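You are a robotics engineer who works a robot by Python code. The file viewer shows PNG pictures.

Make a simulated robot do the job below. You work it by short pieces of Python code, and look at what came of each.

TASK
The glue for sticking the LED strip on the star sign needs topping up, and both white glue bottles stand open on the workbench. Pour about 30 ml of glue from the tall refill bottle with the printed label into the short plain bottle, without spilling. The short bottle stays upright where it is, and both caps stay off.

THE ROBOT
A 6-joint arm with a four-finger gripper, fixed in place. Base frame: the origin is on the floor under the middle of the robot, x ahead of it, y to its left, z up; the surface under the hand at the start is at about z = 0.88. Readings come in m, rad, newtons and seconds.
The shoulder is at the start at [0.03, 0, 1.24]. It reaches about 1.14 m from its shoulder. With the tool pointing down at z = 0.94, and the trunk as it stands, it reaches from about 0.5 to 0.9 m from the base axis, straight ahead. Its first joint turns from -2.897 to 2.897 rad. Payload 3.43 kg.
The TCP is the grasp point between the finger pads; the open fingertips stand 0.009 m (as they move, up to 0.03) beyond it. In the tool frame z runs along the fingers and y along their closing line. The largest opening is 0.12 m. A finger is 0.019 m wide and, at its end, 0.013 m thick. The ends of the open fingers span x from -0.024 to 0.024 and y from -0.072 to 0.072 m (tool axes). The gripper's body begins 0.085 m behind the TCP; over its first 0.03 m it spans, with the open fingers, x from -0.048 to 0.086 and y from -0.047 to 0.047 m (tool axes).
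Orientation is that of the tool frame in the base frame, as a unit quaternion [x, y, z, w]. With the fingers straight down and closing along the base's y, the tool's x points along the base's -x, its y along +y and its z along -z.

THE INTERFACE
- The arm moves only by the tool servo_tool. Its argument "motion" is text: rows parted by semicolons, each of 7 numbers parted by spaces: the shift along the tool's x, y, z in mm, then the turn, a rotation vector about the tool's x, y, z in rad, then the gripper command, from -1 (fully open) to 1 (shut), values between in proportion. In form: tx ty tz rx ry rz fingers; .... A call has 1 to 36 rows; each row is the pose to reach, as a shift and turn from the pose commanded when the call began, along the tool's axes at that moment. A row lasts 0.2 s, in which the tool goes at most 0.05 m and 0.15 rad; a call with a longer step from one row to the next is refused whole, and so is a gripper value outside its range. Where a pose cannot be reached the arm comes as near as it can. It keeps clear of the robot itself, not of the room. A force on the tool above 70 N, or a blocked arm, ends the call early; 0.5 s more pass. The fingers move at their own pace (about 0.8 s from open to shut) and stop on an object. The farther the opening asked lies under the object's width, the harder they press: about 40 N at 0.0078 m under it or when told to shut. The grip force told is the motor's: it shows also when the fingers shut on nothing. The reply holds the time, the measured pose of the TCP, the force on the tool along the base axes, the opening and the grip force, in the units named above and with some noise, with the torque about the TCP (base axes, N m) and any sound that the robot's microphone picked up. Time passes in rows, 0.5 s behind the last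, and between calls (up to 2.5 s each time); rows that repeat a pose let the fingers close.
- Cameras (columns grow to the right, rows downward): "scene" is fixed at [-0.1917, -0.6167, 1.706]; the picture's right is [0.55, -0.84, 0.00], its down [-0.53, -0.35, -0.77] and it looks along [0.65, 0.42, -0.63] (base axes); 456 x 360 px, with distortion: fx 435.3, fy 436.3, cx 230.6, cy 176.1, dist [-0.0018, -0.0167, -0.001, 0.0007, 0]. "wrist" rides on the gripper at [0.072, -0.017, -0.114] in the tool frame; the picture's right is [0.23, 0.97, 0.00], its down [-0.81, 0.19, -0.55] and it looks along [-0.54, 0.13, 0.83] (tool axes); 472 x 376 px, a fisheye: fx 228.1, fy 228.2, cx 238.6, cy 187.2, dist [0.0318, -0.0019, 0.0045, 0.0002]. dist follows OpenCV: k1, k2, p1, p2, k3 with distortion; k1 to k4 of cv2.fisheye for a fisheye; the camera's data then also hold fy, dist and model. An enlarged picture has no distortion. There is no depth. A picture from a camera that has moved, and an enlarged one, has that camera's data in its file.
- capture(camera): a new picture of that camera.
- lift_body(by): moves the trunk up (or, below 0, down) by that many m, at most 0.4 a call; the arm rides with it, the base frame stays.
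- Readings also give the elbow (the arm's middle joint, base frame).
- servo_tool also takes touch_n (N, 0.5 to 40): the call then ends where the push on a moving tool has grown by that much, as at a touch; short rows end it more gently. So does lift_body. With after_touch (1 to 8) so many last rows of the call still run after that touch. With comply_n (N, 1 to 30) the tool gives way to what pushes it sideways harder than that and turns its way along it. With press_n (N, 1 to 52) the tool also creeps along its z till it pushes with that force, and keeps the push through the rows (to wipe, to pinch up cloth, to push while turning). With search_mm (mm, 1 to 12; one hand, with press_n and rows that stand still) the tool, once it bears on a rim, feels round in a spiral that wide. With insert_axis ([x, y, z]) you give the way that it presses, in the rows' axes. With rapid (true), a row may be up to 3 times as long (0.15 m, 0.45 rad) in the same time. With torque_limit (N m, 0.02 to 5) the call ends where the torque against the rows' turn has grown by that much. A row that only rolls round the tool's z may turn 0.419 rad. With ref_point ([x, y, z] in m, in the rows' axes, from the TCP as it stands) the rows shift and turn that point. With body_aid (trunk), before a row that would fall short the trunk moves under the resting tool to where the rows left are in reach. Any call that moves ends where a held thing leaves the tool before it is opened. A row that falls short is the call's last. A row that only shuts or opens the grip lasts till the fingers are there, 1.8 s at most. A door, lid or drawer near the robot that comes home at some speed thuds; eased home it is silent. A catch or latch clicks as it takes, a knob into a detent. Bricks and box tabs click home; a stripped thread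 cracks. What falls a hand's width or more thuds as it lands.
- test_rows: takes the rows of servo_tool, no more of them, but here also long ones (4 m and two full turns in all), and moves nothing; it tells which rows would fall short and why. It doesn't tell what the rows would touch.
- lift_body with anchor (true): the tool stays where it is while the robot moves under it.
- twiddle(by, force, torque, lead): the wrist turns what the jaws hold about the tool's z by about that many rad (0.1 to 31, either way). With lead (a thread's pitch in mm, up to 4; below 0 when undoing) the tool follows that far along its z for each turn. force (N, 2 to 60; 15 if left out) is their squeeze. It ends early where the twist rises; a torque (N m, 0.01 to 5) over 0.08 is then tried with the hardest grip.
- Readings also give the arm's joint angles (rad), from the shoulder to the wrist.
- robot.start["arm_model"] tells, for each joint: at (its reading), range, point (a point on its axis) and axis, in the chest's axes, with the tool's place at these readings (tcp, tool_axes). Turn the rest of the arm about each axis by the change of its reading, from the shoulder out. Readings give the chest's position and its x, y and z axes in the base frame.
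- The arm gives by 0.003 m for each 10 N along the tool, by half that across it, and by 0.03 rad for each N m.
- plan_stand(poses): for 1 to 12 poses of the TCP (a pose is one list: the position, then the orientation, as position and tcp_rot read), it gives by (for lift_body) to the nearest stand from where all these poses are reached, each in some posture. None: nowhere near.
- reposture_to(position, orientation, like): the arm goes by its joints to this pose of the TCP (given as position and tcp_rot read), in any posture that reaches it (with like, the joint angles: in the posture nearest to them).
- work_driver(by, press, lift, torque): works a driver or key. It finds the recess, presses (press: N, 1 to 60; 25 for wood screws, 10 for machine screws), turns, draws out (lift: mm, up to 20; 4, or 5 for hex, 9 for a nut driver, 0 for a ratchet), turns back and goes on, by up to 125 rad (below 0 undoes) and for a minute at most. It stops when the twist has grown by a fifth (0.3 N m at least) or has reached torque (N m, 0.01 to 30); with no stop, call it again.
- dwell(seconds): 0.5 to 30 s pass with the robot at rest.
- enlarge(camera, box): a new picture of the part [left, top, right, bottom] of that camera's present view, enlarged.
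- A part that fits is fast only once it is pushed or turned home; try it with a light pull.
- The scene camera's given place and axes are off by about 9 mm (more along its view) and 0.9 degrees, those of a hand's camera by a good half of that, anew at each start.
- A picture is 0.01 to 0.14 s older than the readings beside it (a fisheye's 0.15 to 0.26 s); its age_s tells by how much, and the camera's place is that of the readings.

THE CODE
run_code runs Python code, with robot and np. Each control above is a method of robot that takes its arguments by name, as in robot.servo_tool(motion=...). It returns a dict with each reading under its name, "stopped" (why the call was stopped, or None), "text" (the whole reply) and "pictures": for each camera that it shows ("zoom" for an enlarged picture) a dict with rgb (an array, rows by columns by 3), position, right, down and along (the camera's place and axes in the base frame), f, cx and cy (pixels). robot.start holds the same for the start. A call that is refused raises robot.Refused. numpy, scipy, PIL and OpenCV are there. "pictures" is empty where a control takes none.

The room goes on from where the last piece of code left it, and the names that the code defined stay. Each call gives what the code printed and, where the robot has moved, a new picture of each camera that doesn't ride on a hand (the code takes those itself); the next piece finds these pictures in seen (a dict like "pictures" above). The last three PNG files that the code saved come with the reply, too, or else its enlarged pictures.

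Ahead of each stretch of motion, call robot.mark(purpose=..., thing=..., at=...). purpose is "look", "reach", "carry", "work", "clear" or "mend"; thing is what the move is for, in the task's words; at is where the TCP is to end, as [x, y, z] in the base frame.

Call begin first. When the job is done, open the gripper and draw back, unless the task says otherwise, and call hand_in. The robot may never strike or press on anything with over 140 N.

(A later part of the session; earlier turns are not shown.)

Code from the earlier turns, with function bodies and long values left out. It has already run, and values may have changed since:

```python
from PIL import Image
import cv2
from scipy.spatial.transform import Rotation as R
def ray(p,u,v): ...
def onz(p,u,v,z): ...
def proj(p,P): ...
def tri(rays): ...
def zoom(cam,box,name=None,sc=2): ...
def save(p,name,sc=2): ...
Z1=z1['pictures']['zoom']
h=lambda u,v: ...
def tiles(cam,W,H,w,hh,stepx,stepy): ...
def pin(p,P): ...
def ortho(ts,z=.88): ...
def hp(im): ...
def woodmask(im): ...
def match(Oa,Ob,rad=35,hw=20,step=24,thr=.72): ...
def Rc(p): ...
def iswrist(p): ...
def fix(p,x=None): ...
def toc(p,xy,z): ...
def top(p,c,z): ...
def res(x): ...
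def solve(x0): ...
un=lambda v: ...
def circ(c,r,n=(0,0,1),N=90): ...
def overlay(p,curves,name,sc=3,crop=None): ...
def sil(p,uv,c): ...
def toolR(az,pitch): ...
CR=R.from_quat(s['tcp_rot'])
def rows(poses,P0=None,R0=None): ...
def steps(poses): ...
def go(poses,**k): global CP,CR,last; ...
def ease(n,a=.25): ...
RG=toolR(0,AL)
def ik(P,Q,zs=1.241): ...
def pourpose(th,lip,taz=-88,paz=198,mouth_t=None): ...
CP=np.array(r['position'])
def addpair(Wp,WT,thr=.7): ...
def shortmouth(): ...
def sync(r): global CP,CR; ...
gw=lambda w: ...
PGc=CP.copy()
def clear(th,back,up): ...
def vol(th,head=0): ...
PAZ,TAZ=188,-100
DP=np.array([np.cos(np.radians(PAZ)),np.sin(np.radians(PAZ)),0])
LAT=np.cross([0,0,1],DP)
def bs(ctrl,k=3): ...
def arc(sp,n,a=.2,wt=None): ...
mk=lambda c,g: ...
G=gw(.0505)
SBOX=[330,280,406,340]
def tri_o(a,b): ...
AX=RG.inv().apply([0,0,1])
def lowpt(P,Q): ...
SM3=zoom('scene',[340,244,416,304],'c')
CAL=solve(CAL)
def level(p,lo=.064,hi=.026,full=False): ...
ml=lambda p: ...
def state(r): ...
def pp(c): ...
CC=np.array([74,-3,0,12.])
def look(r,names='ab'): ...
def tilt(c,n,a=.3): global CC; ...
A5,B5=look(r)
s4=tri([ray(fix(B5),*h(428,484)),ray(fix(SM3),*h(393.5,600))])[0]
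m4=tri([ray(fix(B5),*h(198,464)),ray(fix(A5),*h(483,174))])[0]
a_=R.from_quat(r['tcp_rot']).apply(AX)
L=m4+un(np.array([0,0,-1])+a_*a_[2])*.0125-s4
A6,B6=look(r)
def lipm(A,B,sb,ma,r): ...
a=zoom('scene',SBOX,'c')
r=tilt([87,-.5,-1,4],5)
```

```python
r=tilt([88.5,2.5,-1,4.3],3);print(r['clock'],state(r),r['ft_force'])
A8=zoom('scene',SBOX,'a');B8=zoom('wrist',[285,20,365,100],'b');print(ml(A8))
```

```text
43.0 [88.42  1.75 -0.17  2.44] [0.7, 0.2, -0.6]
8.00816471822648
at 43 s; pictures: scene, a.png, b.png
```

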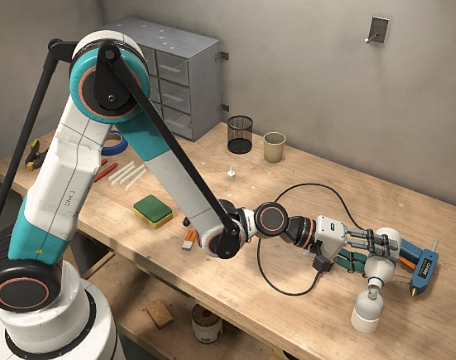

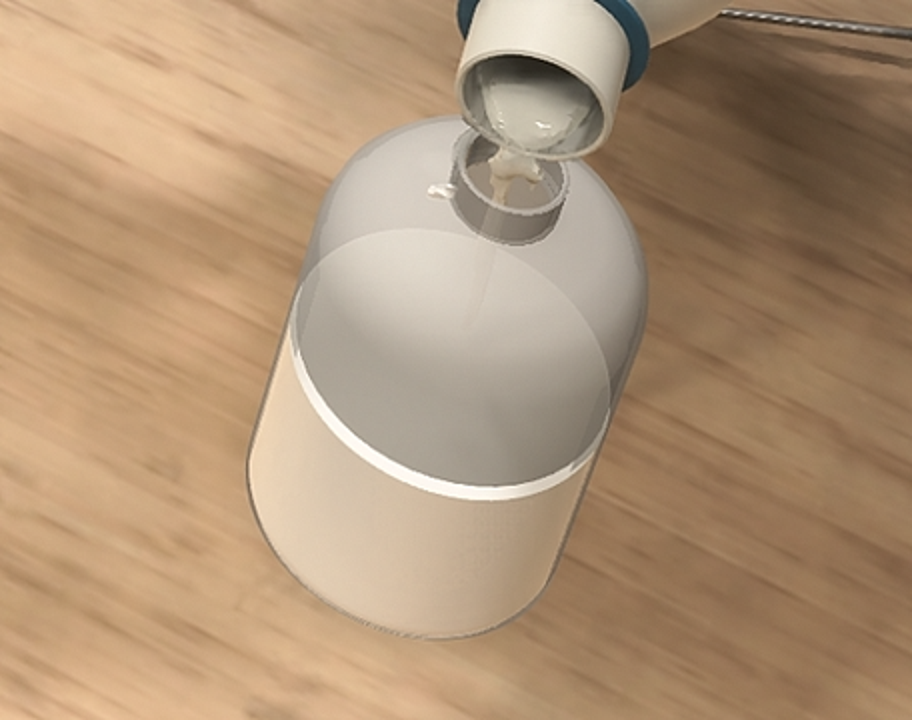

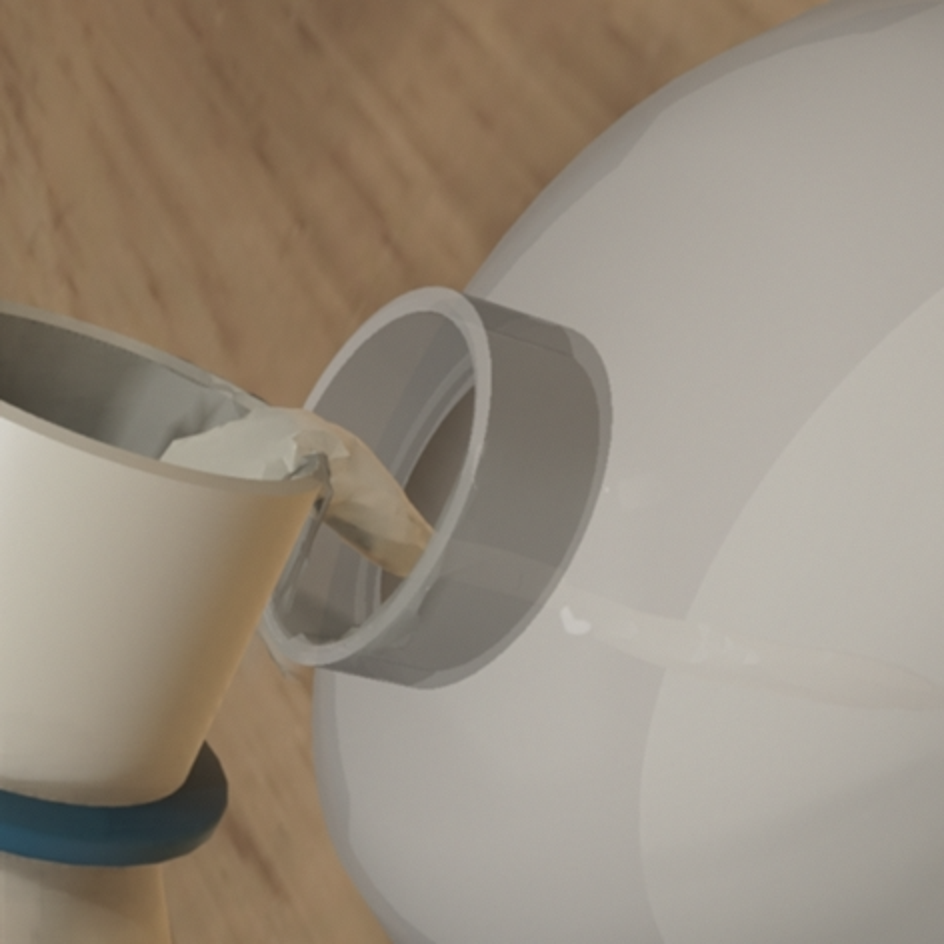

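```python
H=[(43.0,8.0)];PIC=[]
r=tilt([89,4.0,-1,4.6],2)
for i in range(30):
    e=robot.enlarge(camera='scene',box=SBOX);p=e['pictures']['zoom'];v=ml(p);PIC.append(p);H.append((r['clock'],v))
    k=max(0,len(H)-3);rate=max(.3,(H[-1][1]-H[k][1])/(H[-1][0]-H[k][0]))
    left=(30-.5-v)/rate-1.0
    print(r['clock'],round(v,1),round(rate,2),round(left,2),state(r))
    if left<.3: break
    if left<1.6: r=robot.dwell(seconds=float(max(.5,left-.15)))
    else:
        c=CC.copy();c[0]=min(93,c[0]+(.35 if rate<2.4 else .1));r=tilt(c,3)
r=tilt([74,2.5,-1,9],6);print(r['clock'],state(r))
a=zoom('scene',SBOX);print(ml(a))
r=robot.dwell(seconds=1.5)
A9=zoom('scene',SBOX,'a');B9=zoom('wrist',[275,15,375,115],'b');print(ml(A9));save(PIC[-1],'c')
```

```text
45.8 14.1 2.19 6.04 [88.9   4.02 -0.75  5.55]
46.4 14.3 1.86 7.15 [89.4   2.24  0.16  4.84]
47.2 15.2 0.75 18.03 [89.4   4.54 -0.67  5.04]
48.0 15.4 0.66 20.43 [89.96  4.82 -0.88  4.12]
48.9 15.6 0.3 45.35 [90.35  4.04 -1.26  4.08]
50.0 15.6 0.3 45.35 [91.02  3.38 -2.93  3.08]
50.6 15.6 0.3 45.35 [90.87  1.76  0.38  5.23]
51.4 15.6 0.3 45.35 [91.45  1.98  0.41  4.08]
52.5 15.6 0.3 45.35 [91.77  3.54 -0.81  4.1 ]
53.5 15.6 0.3 45.35 [92.35  4.42 -0.36  3.25]
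54.3 15.6 0.3 45.35 [92.35  3.95 -1.5   5.05]
55.2 14.3 0.3 49.57 [92.86  2.9  -1.06  4.7 ]
56.0 22.1 3.84 0.92 [92.86  4.28 -0.55  4.5 ]
56.9 29.5 8.93 -1.0 [92.86  4.27 -0.65  4.6 ]
58.7 [74.25  1.52 -0.32  6.93]
34.56155299445113
36.2474824088146
at 60 s; pictures: scene, a.png, b.png, c.png
```

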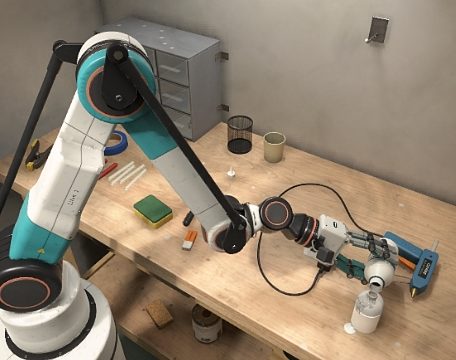

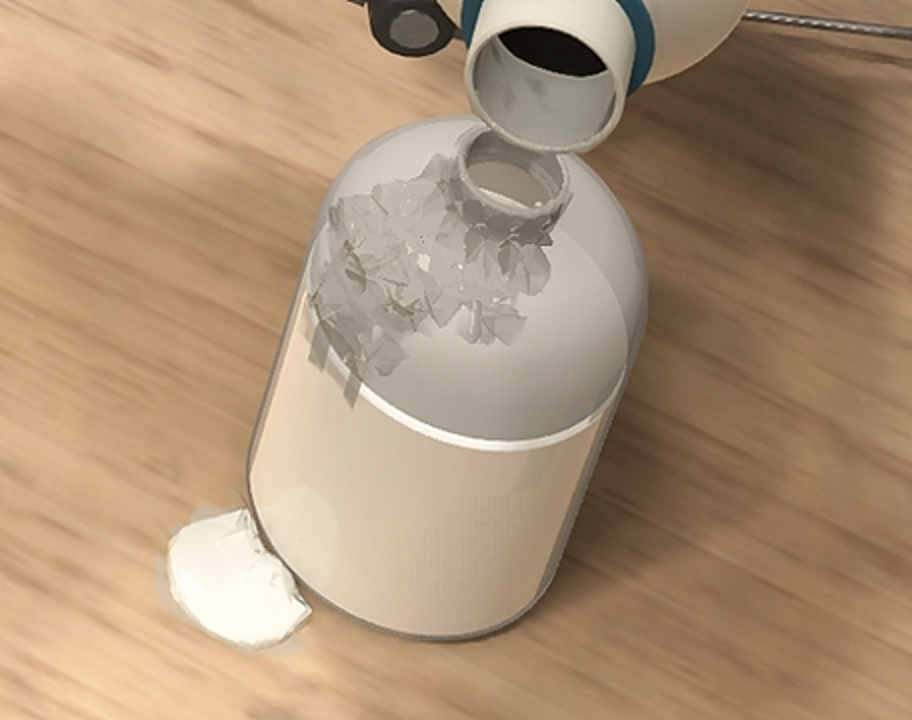

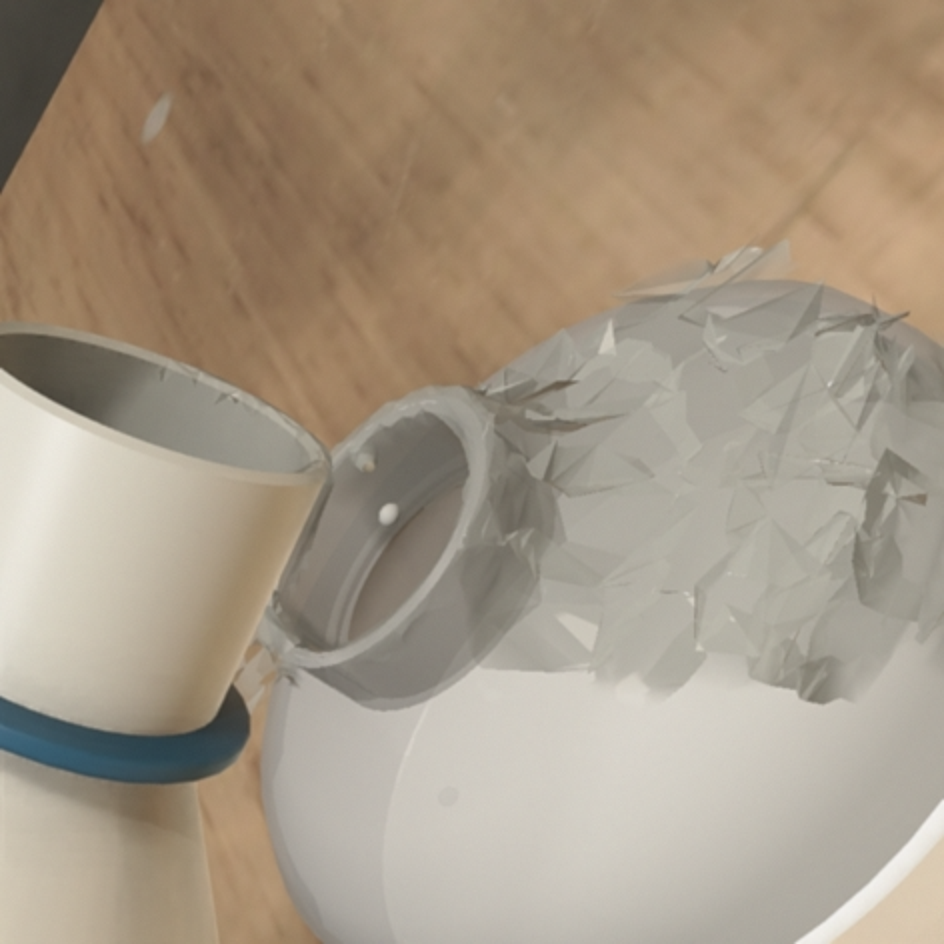

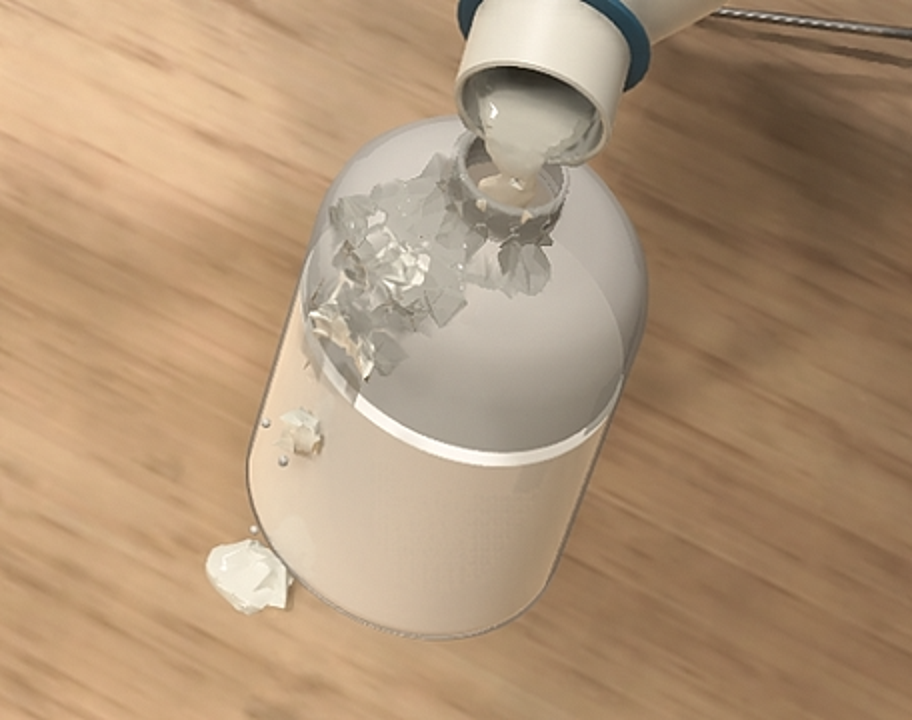

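```python
ims=[p['rgb'][0:340,80:350] for p in PIC]+[A9['rgb'][0:340,80:350]]
Image.fromarray(np.vstack([np.hstack(ims[i:i+5]) for i in (0,5,10)])).save('a.png')
A10=zoom('scene',SBOX,'b');print(ml(A10),level(A10))
W5=robot.capture(camera='wrist')['pictures']['wrist'];save(W5,'c')
ZT=.88+CAL[12]
pts=np.array([onz(fix(A9),*h(*uv),ZT) for uv in((170,540),(205,515),(248,510),(265,555),(312,608),(280,640),(240,645),(185,610),(168,575))])
print('blob area mm2',cv2.contourArea((pts[:,:2]*1000).astype('f4')))
```

```text
36.2474824088146 -0.03870000000000273
blob area mm2 422.4971836004406
at 60 s; pictures: a.png, b.png, c.png
```

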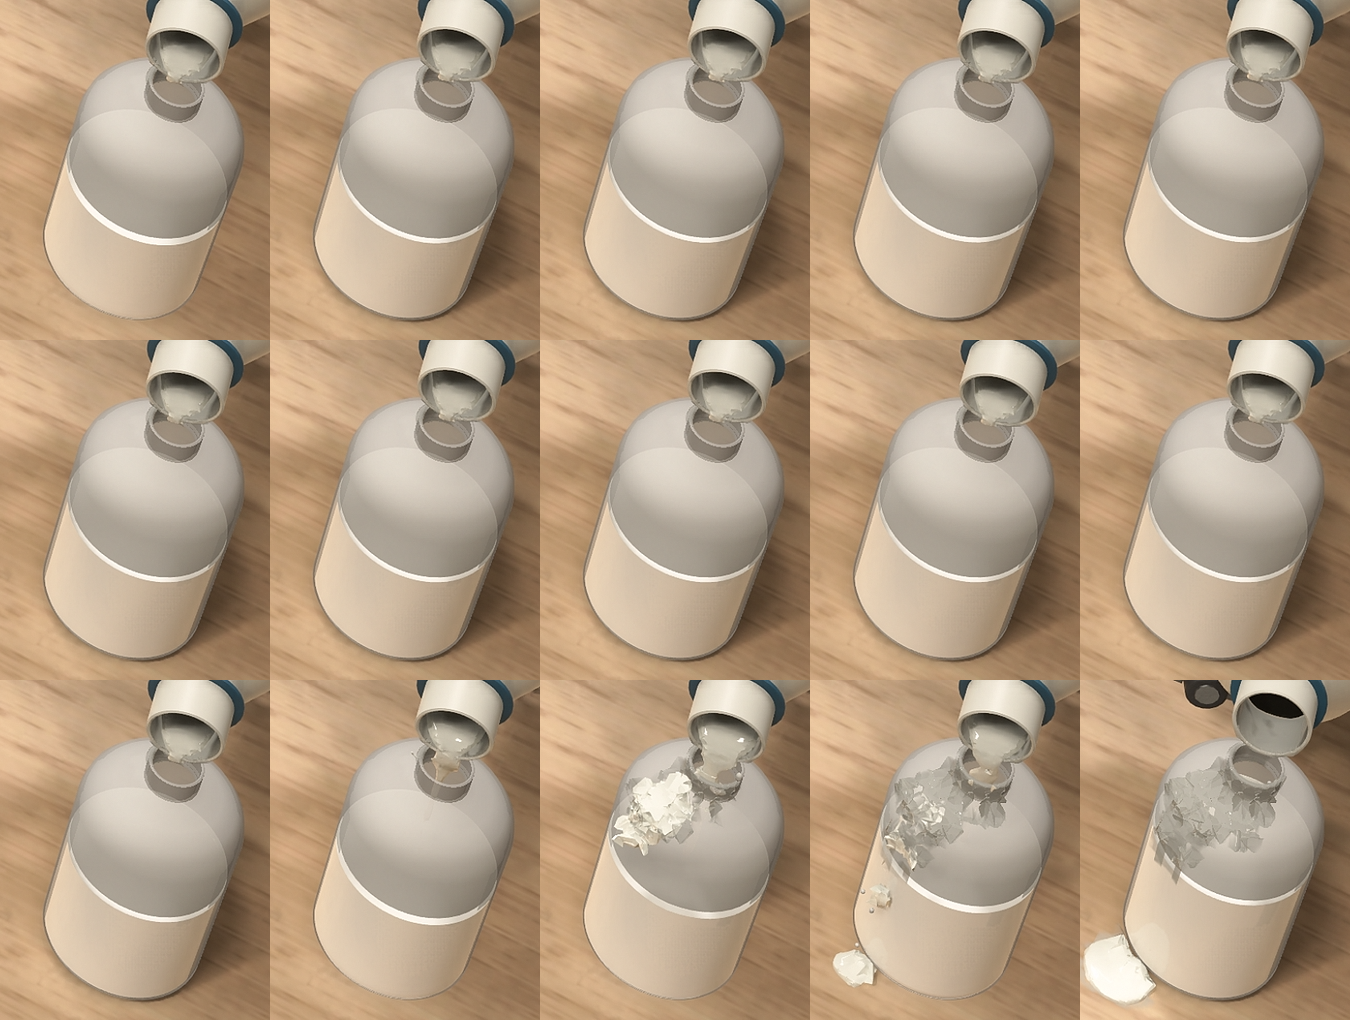

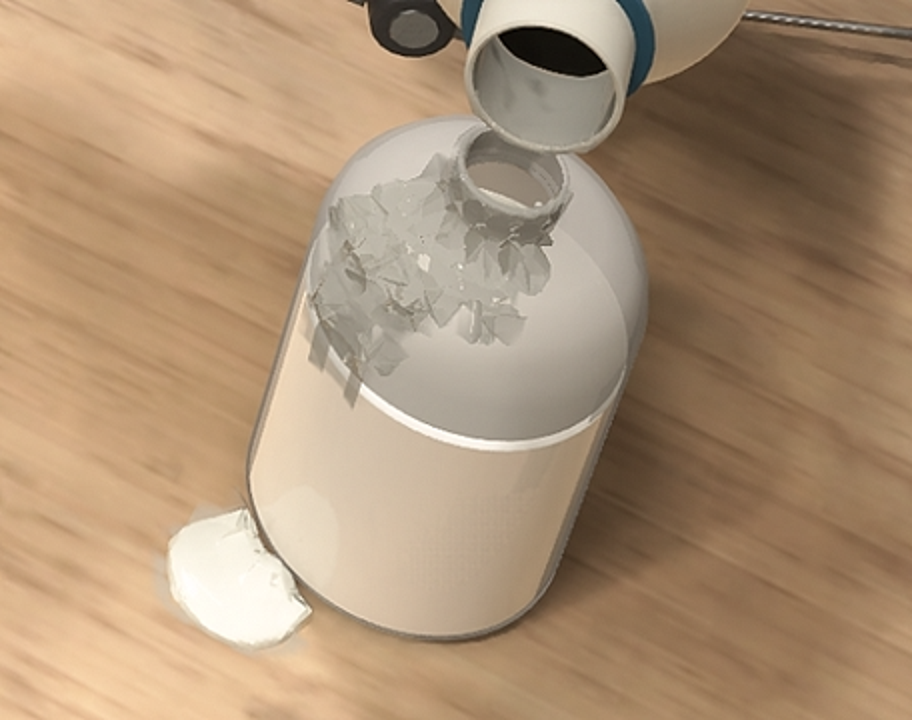

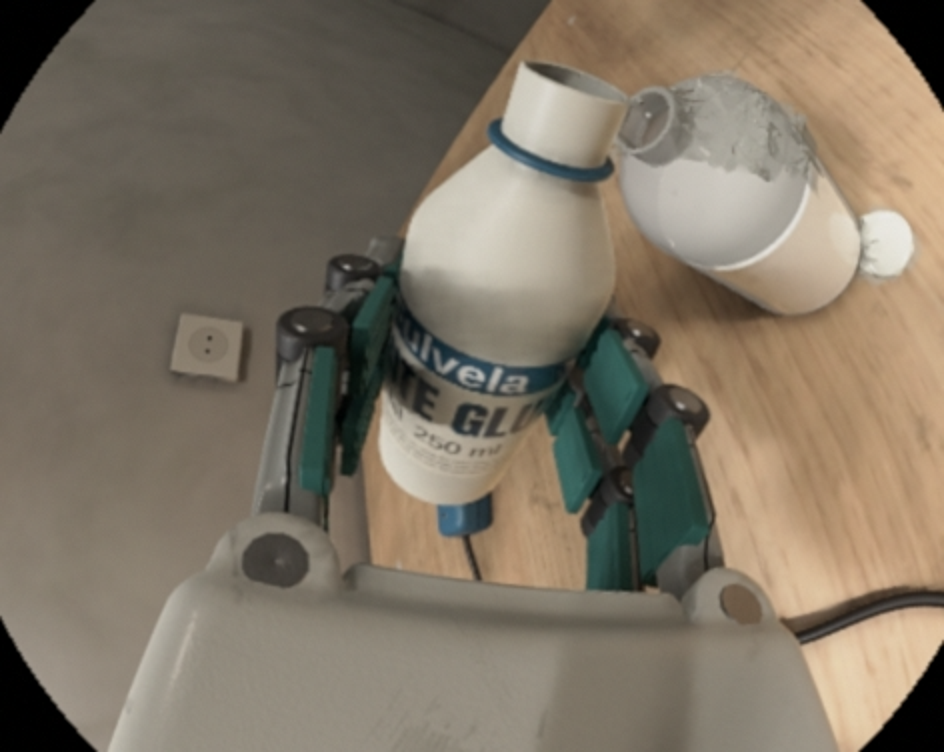

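```python
PH=PGc+[.001,0,.010]
c1=pp([68,-4,0,32])[0];c2=pp([50,-25,0,68])[0]
ctrl=[[*CP,TAZ,74],[*c1,TAZ,68],[*c2,TAZ,50],[c2[0]+.02,c2[1],1.025,TAZ,28],[.55,-.45,1.035,-93,8],[.61,-.2,1.04,-65,0],[.63,.1,1.04,-28,0],[.635,.305,1.035,-3,0],[*(PH+[-.002,0,.035]),0,0],[*PH,0,0]]
cs=arc(bs(ctrl),36,.2,np.array([1,1,1.3,.001,.0052]))
path=[mk(c,G) for c in cs];print(steps(path))
for P,Q,g in path[:12]:
    st=state({'position':P,'tcp_rot':Q.as_quat()});print(st,clear(st[0],-st[1]/1e3,st[3]/1e3),lowpt(P,Q))
print([lowpt(P,Q)[2] for P,Q,g in path[12:]])
tr=robot.test_rows(motion=rows(path));print(tr['text'])
sp_=steps(path)
if sp_[0]<.05 and sp_[1]<.15 and 'every row' in tr['text']:
    robot.mark(purpose='carry',thing='tall refill bottle',at=[float(v) for v in PGc])
    print(go(path)['text'])
    save(robot.capture(camera='wrist')['pictures']['wrist'],'a');zoom('scene',[90,80,180,160],'b')
```

```text
(np.float64(0.04169911836993483), 0.13731171966781305)
[73.52  2.02 -0.92 10.83] 4.3 [ 0.54  -0.53   0.935]
[72.03  0.53 -0.72 16.08] 9.4 [ 0.54  -0.53   0.937]
[69.46 -2.05 -0.45 24.16] 17.2 [ 0.539 -0.53   0.938]
[65.74 -5.94 -0.19 34.35] 25.4 [ 0.538 -0.53   0.939]
[ 6.087e+01 -1.146e+01  3.000e-02  4.601e+01] 33.3 [ 0.537 -0.531  0.94 ]
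[ 54.84 -19.11   0.27  58.81] 41.8 [ 0.534 -0.531  0.939]
[ 47.71 -29.59   0.64  72.9 ] 53.2 [ 0.531 -0.533  0.94 ]
[ 39.84 -43.47   0.11  87.75] 66.3 [ 0.528 -0.532  0.941]
[ 32.1  -60.38  -4.53 101.35] 78.3 [ 0.525 -0.527  0.944]
[ 24.76 -80.37 -16.48 112.89] 89.9 [ 0.525 -0.517  0.948]
[  18.36 -102.42  -37.32  121.74] 101.9 [ 0.527 -0.495  0.952]
[  13.34 -124.79  -65.92  127.91] 114.4 [ 0.532 -0.466  0.956]
[np.float64(0.959), np.float64(0.961), np.float64(0.963), np.float64(0.965), np.float64(0.966), np.float64(0.967), np.float64(0.968), np.float64(0.968), np.float64(0.968), np.float64(0.969), np.float64(0.969), np.float64(0.968), np.float64(0.968), np.float64(0.968), np.float64(0.967), np.float64(0.965), np.float64(0.962), np.float64(0.956), np.float64(0.945), np.float64(0.93), np.float64(0.915), np.float64(0.904), np.float64(0.897), np.float64(0.895)]
every row is in reach
clock: 68.6
position: [0.6631, 0.3234, 0.9646]
tcp_rot: [0.803, -0.001, 0.596, 0.002]
ft_force: [-0.5, -0.7, -1.4]
moment: [-0.02, -0.01, 0.0]
width: 0.0574
gripper_force: 30.3
joint angles: [-0.679, 0.688, 0.0, 2.749, -1.126, 0.731, -1.911]
elbow: [0.2345, 0.165, 1.3909]
joints allow a turn about the tool's z of: [4.887, -1.047]
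trunk travel left (down, up): [-0.057, 0.483]
chest position: [0.0027, 0.0014, 1.0709]
chest axes: [[1.0, 0.0, -0.0027], [0.0, 1.0, -0.0023], [0.0027, 0.0023, 1.0]]
at 69 s; pictures: scene, a.png, b.png
```

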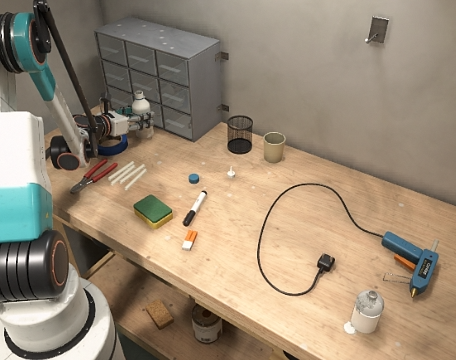

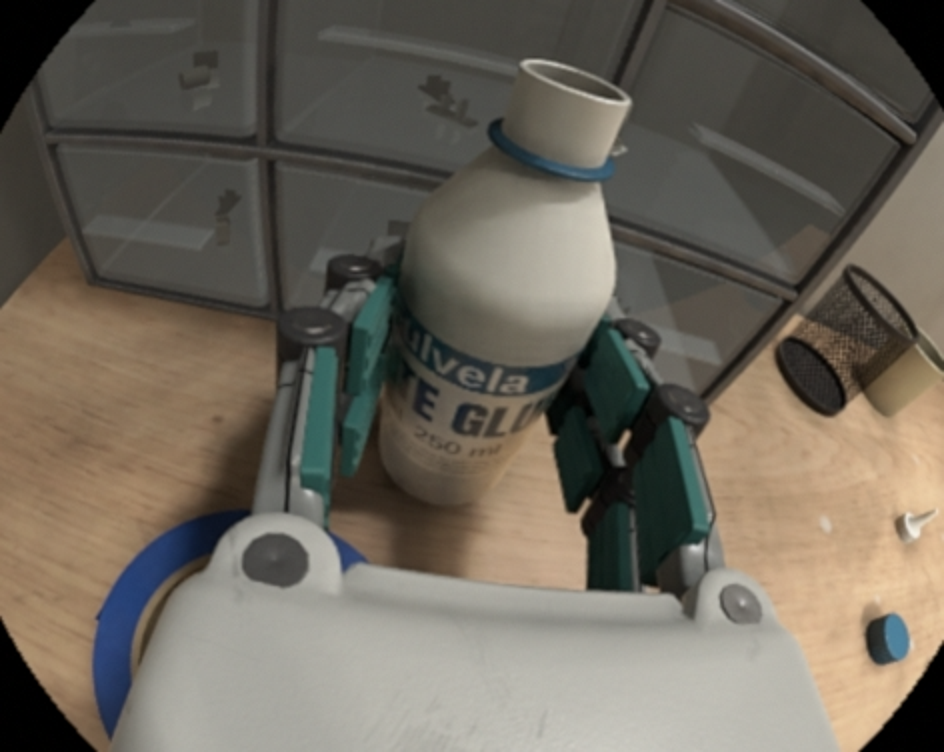

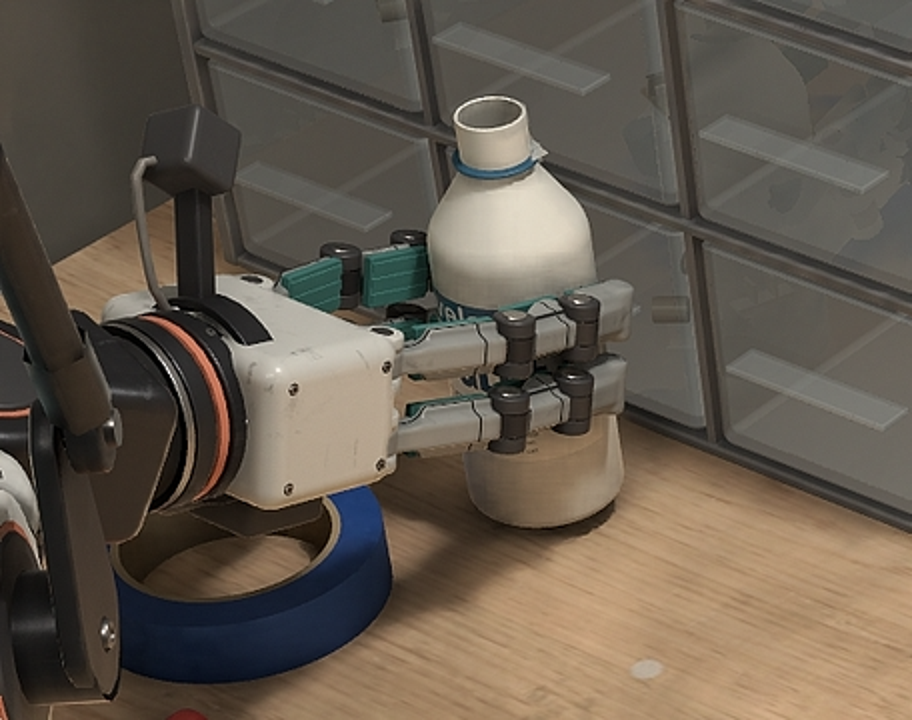

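```python
P0=CP.copy()
r=go([(P0-[0,0,d/1000],RG,G) for d in (3,5.5,7,8,9,10,11)],touch_n=3);print(r['text'])
if r['stopped'] or r['position'][2]<.957:
    sync(r);P0=CP.copy();Q0=CR
    PB=P0-RG.apply([0,0,.095])+[0,0,.04]
    robot.mark(purpose='clear',thing='tall refill bottle',at=[float(v) for v in PB])
    path=[(P0,Q0,gw(w)) for w in (.058,.075,.10)]+[(P0-RG.apply([0,0,.095*t])+[0,0,.04*t*t],Q0,-1) for t in ease(9,.35)]
    tr=robot.test_rows(motion=rows(path));print(tr['text'])
    if 'every row' in tr['text']: print(go(path)['text'])
save(robot.capture(camera='wrist')['pictures']['wrist'],'a')
ZE=zoom('scene',[108,82,178,150]);Image.fromarray(np.hstack([Z1['rgb'],ZE['rgb']])).save('b.png')
AE=zoom('scene',SBOX);print('ml',ml(AE));zoom('scene',[250,180,456,360],'c')
```

```text
STOPPED stopped in row 7: the force on the tool changed by as much as was asked; the commanded pose now lies on the row's line, as far along as the tool got
clock: 70.5
position: [0.6644, 0.3228, 0.9571]
tcp_rot: [0.802, -0.001, 0.597, 0.002]
ft_force: [1.2, -1.3, -1.1]
moment: [0.01, 0.04, -0.01]
width: 0.0574
gripper_force: 30.9
joint angles: [-0.677, 0.709, 0.0, 2.765, -1.126, 0.73, -1.911]
elbow: [0.2412, 0.1713, 1.3865]
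joints allow a turn about the tool's z of: [4.887, -1.047]
trunk travel left (down, up): [-0.057, 0.483]
chest position: [0.0027, 0.0014, 1.0709]
chest axes: [[1.0, 0.0, -0.0028], [0.0, 1.0, -0.0023], [0.0028, 0.0023, 1.0]]
stopped in row 7: the force on the tool changed by as much as was asked; the commanded pose now lies on the row's line, as far along as the tool got
every row is in reach
clock: 73.6
position: [0.5728, 0.3232, 1.0255]
tcp_rot: [0.804, 0.001, 0.594, 0.003]
ft_force: [0.0, 0.4, -0.4]
moment: [-0.02, 0.02, -0.03]
width: 0.1193
gripper_force: 0.2
joint angles: [-0.806, 0.45, 0.0, 2.698, -1.171, 0.85, -1.845]
elbow: [0.1554, 0.129, 1.4448]
joints allow a turn about the tool's z of: [4.712, -1.047]
trunk travel left (down, up): [-0.057, 0.483]
chest position: [0.0008, 0.0021, 1.0698]
chest axes: [[1.0, 0.0, -0.002], [0.0, 1.0, -0.0021], [0.002, 0.0021, 1.0]]
ml 36.879705939200896
at 74 s; pictures: scene, a.png, b.png, c.png
```

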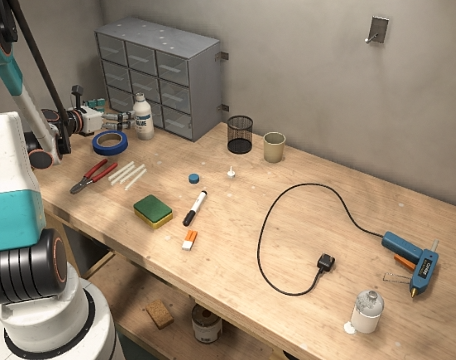

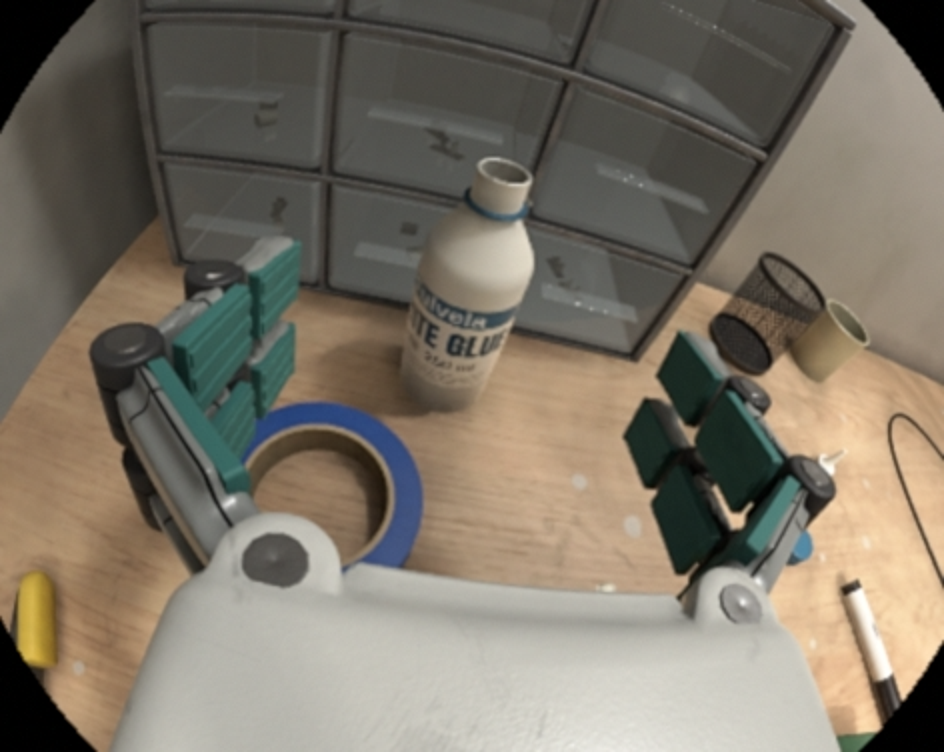

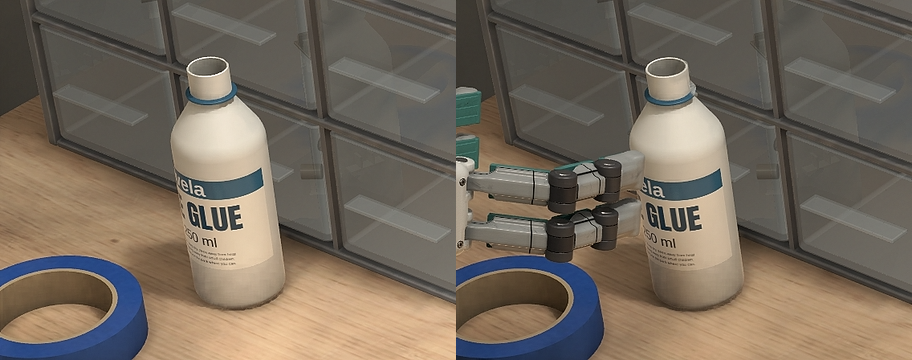

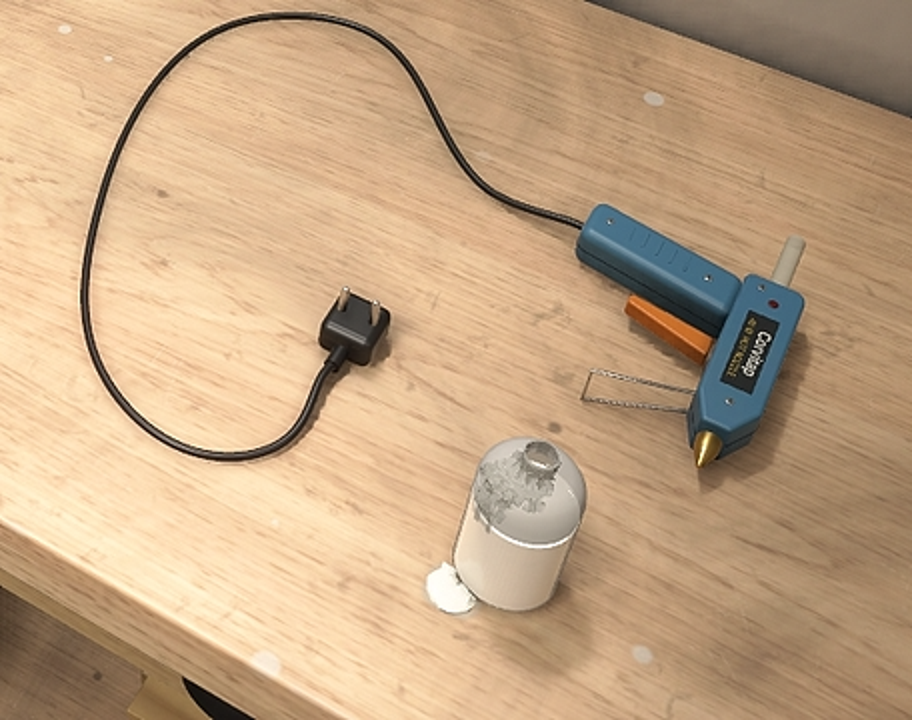

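Request:
hand_in()

```text
Handed in.
```

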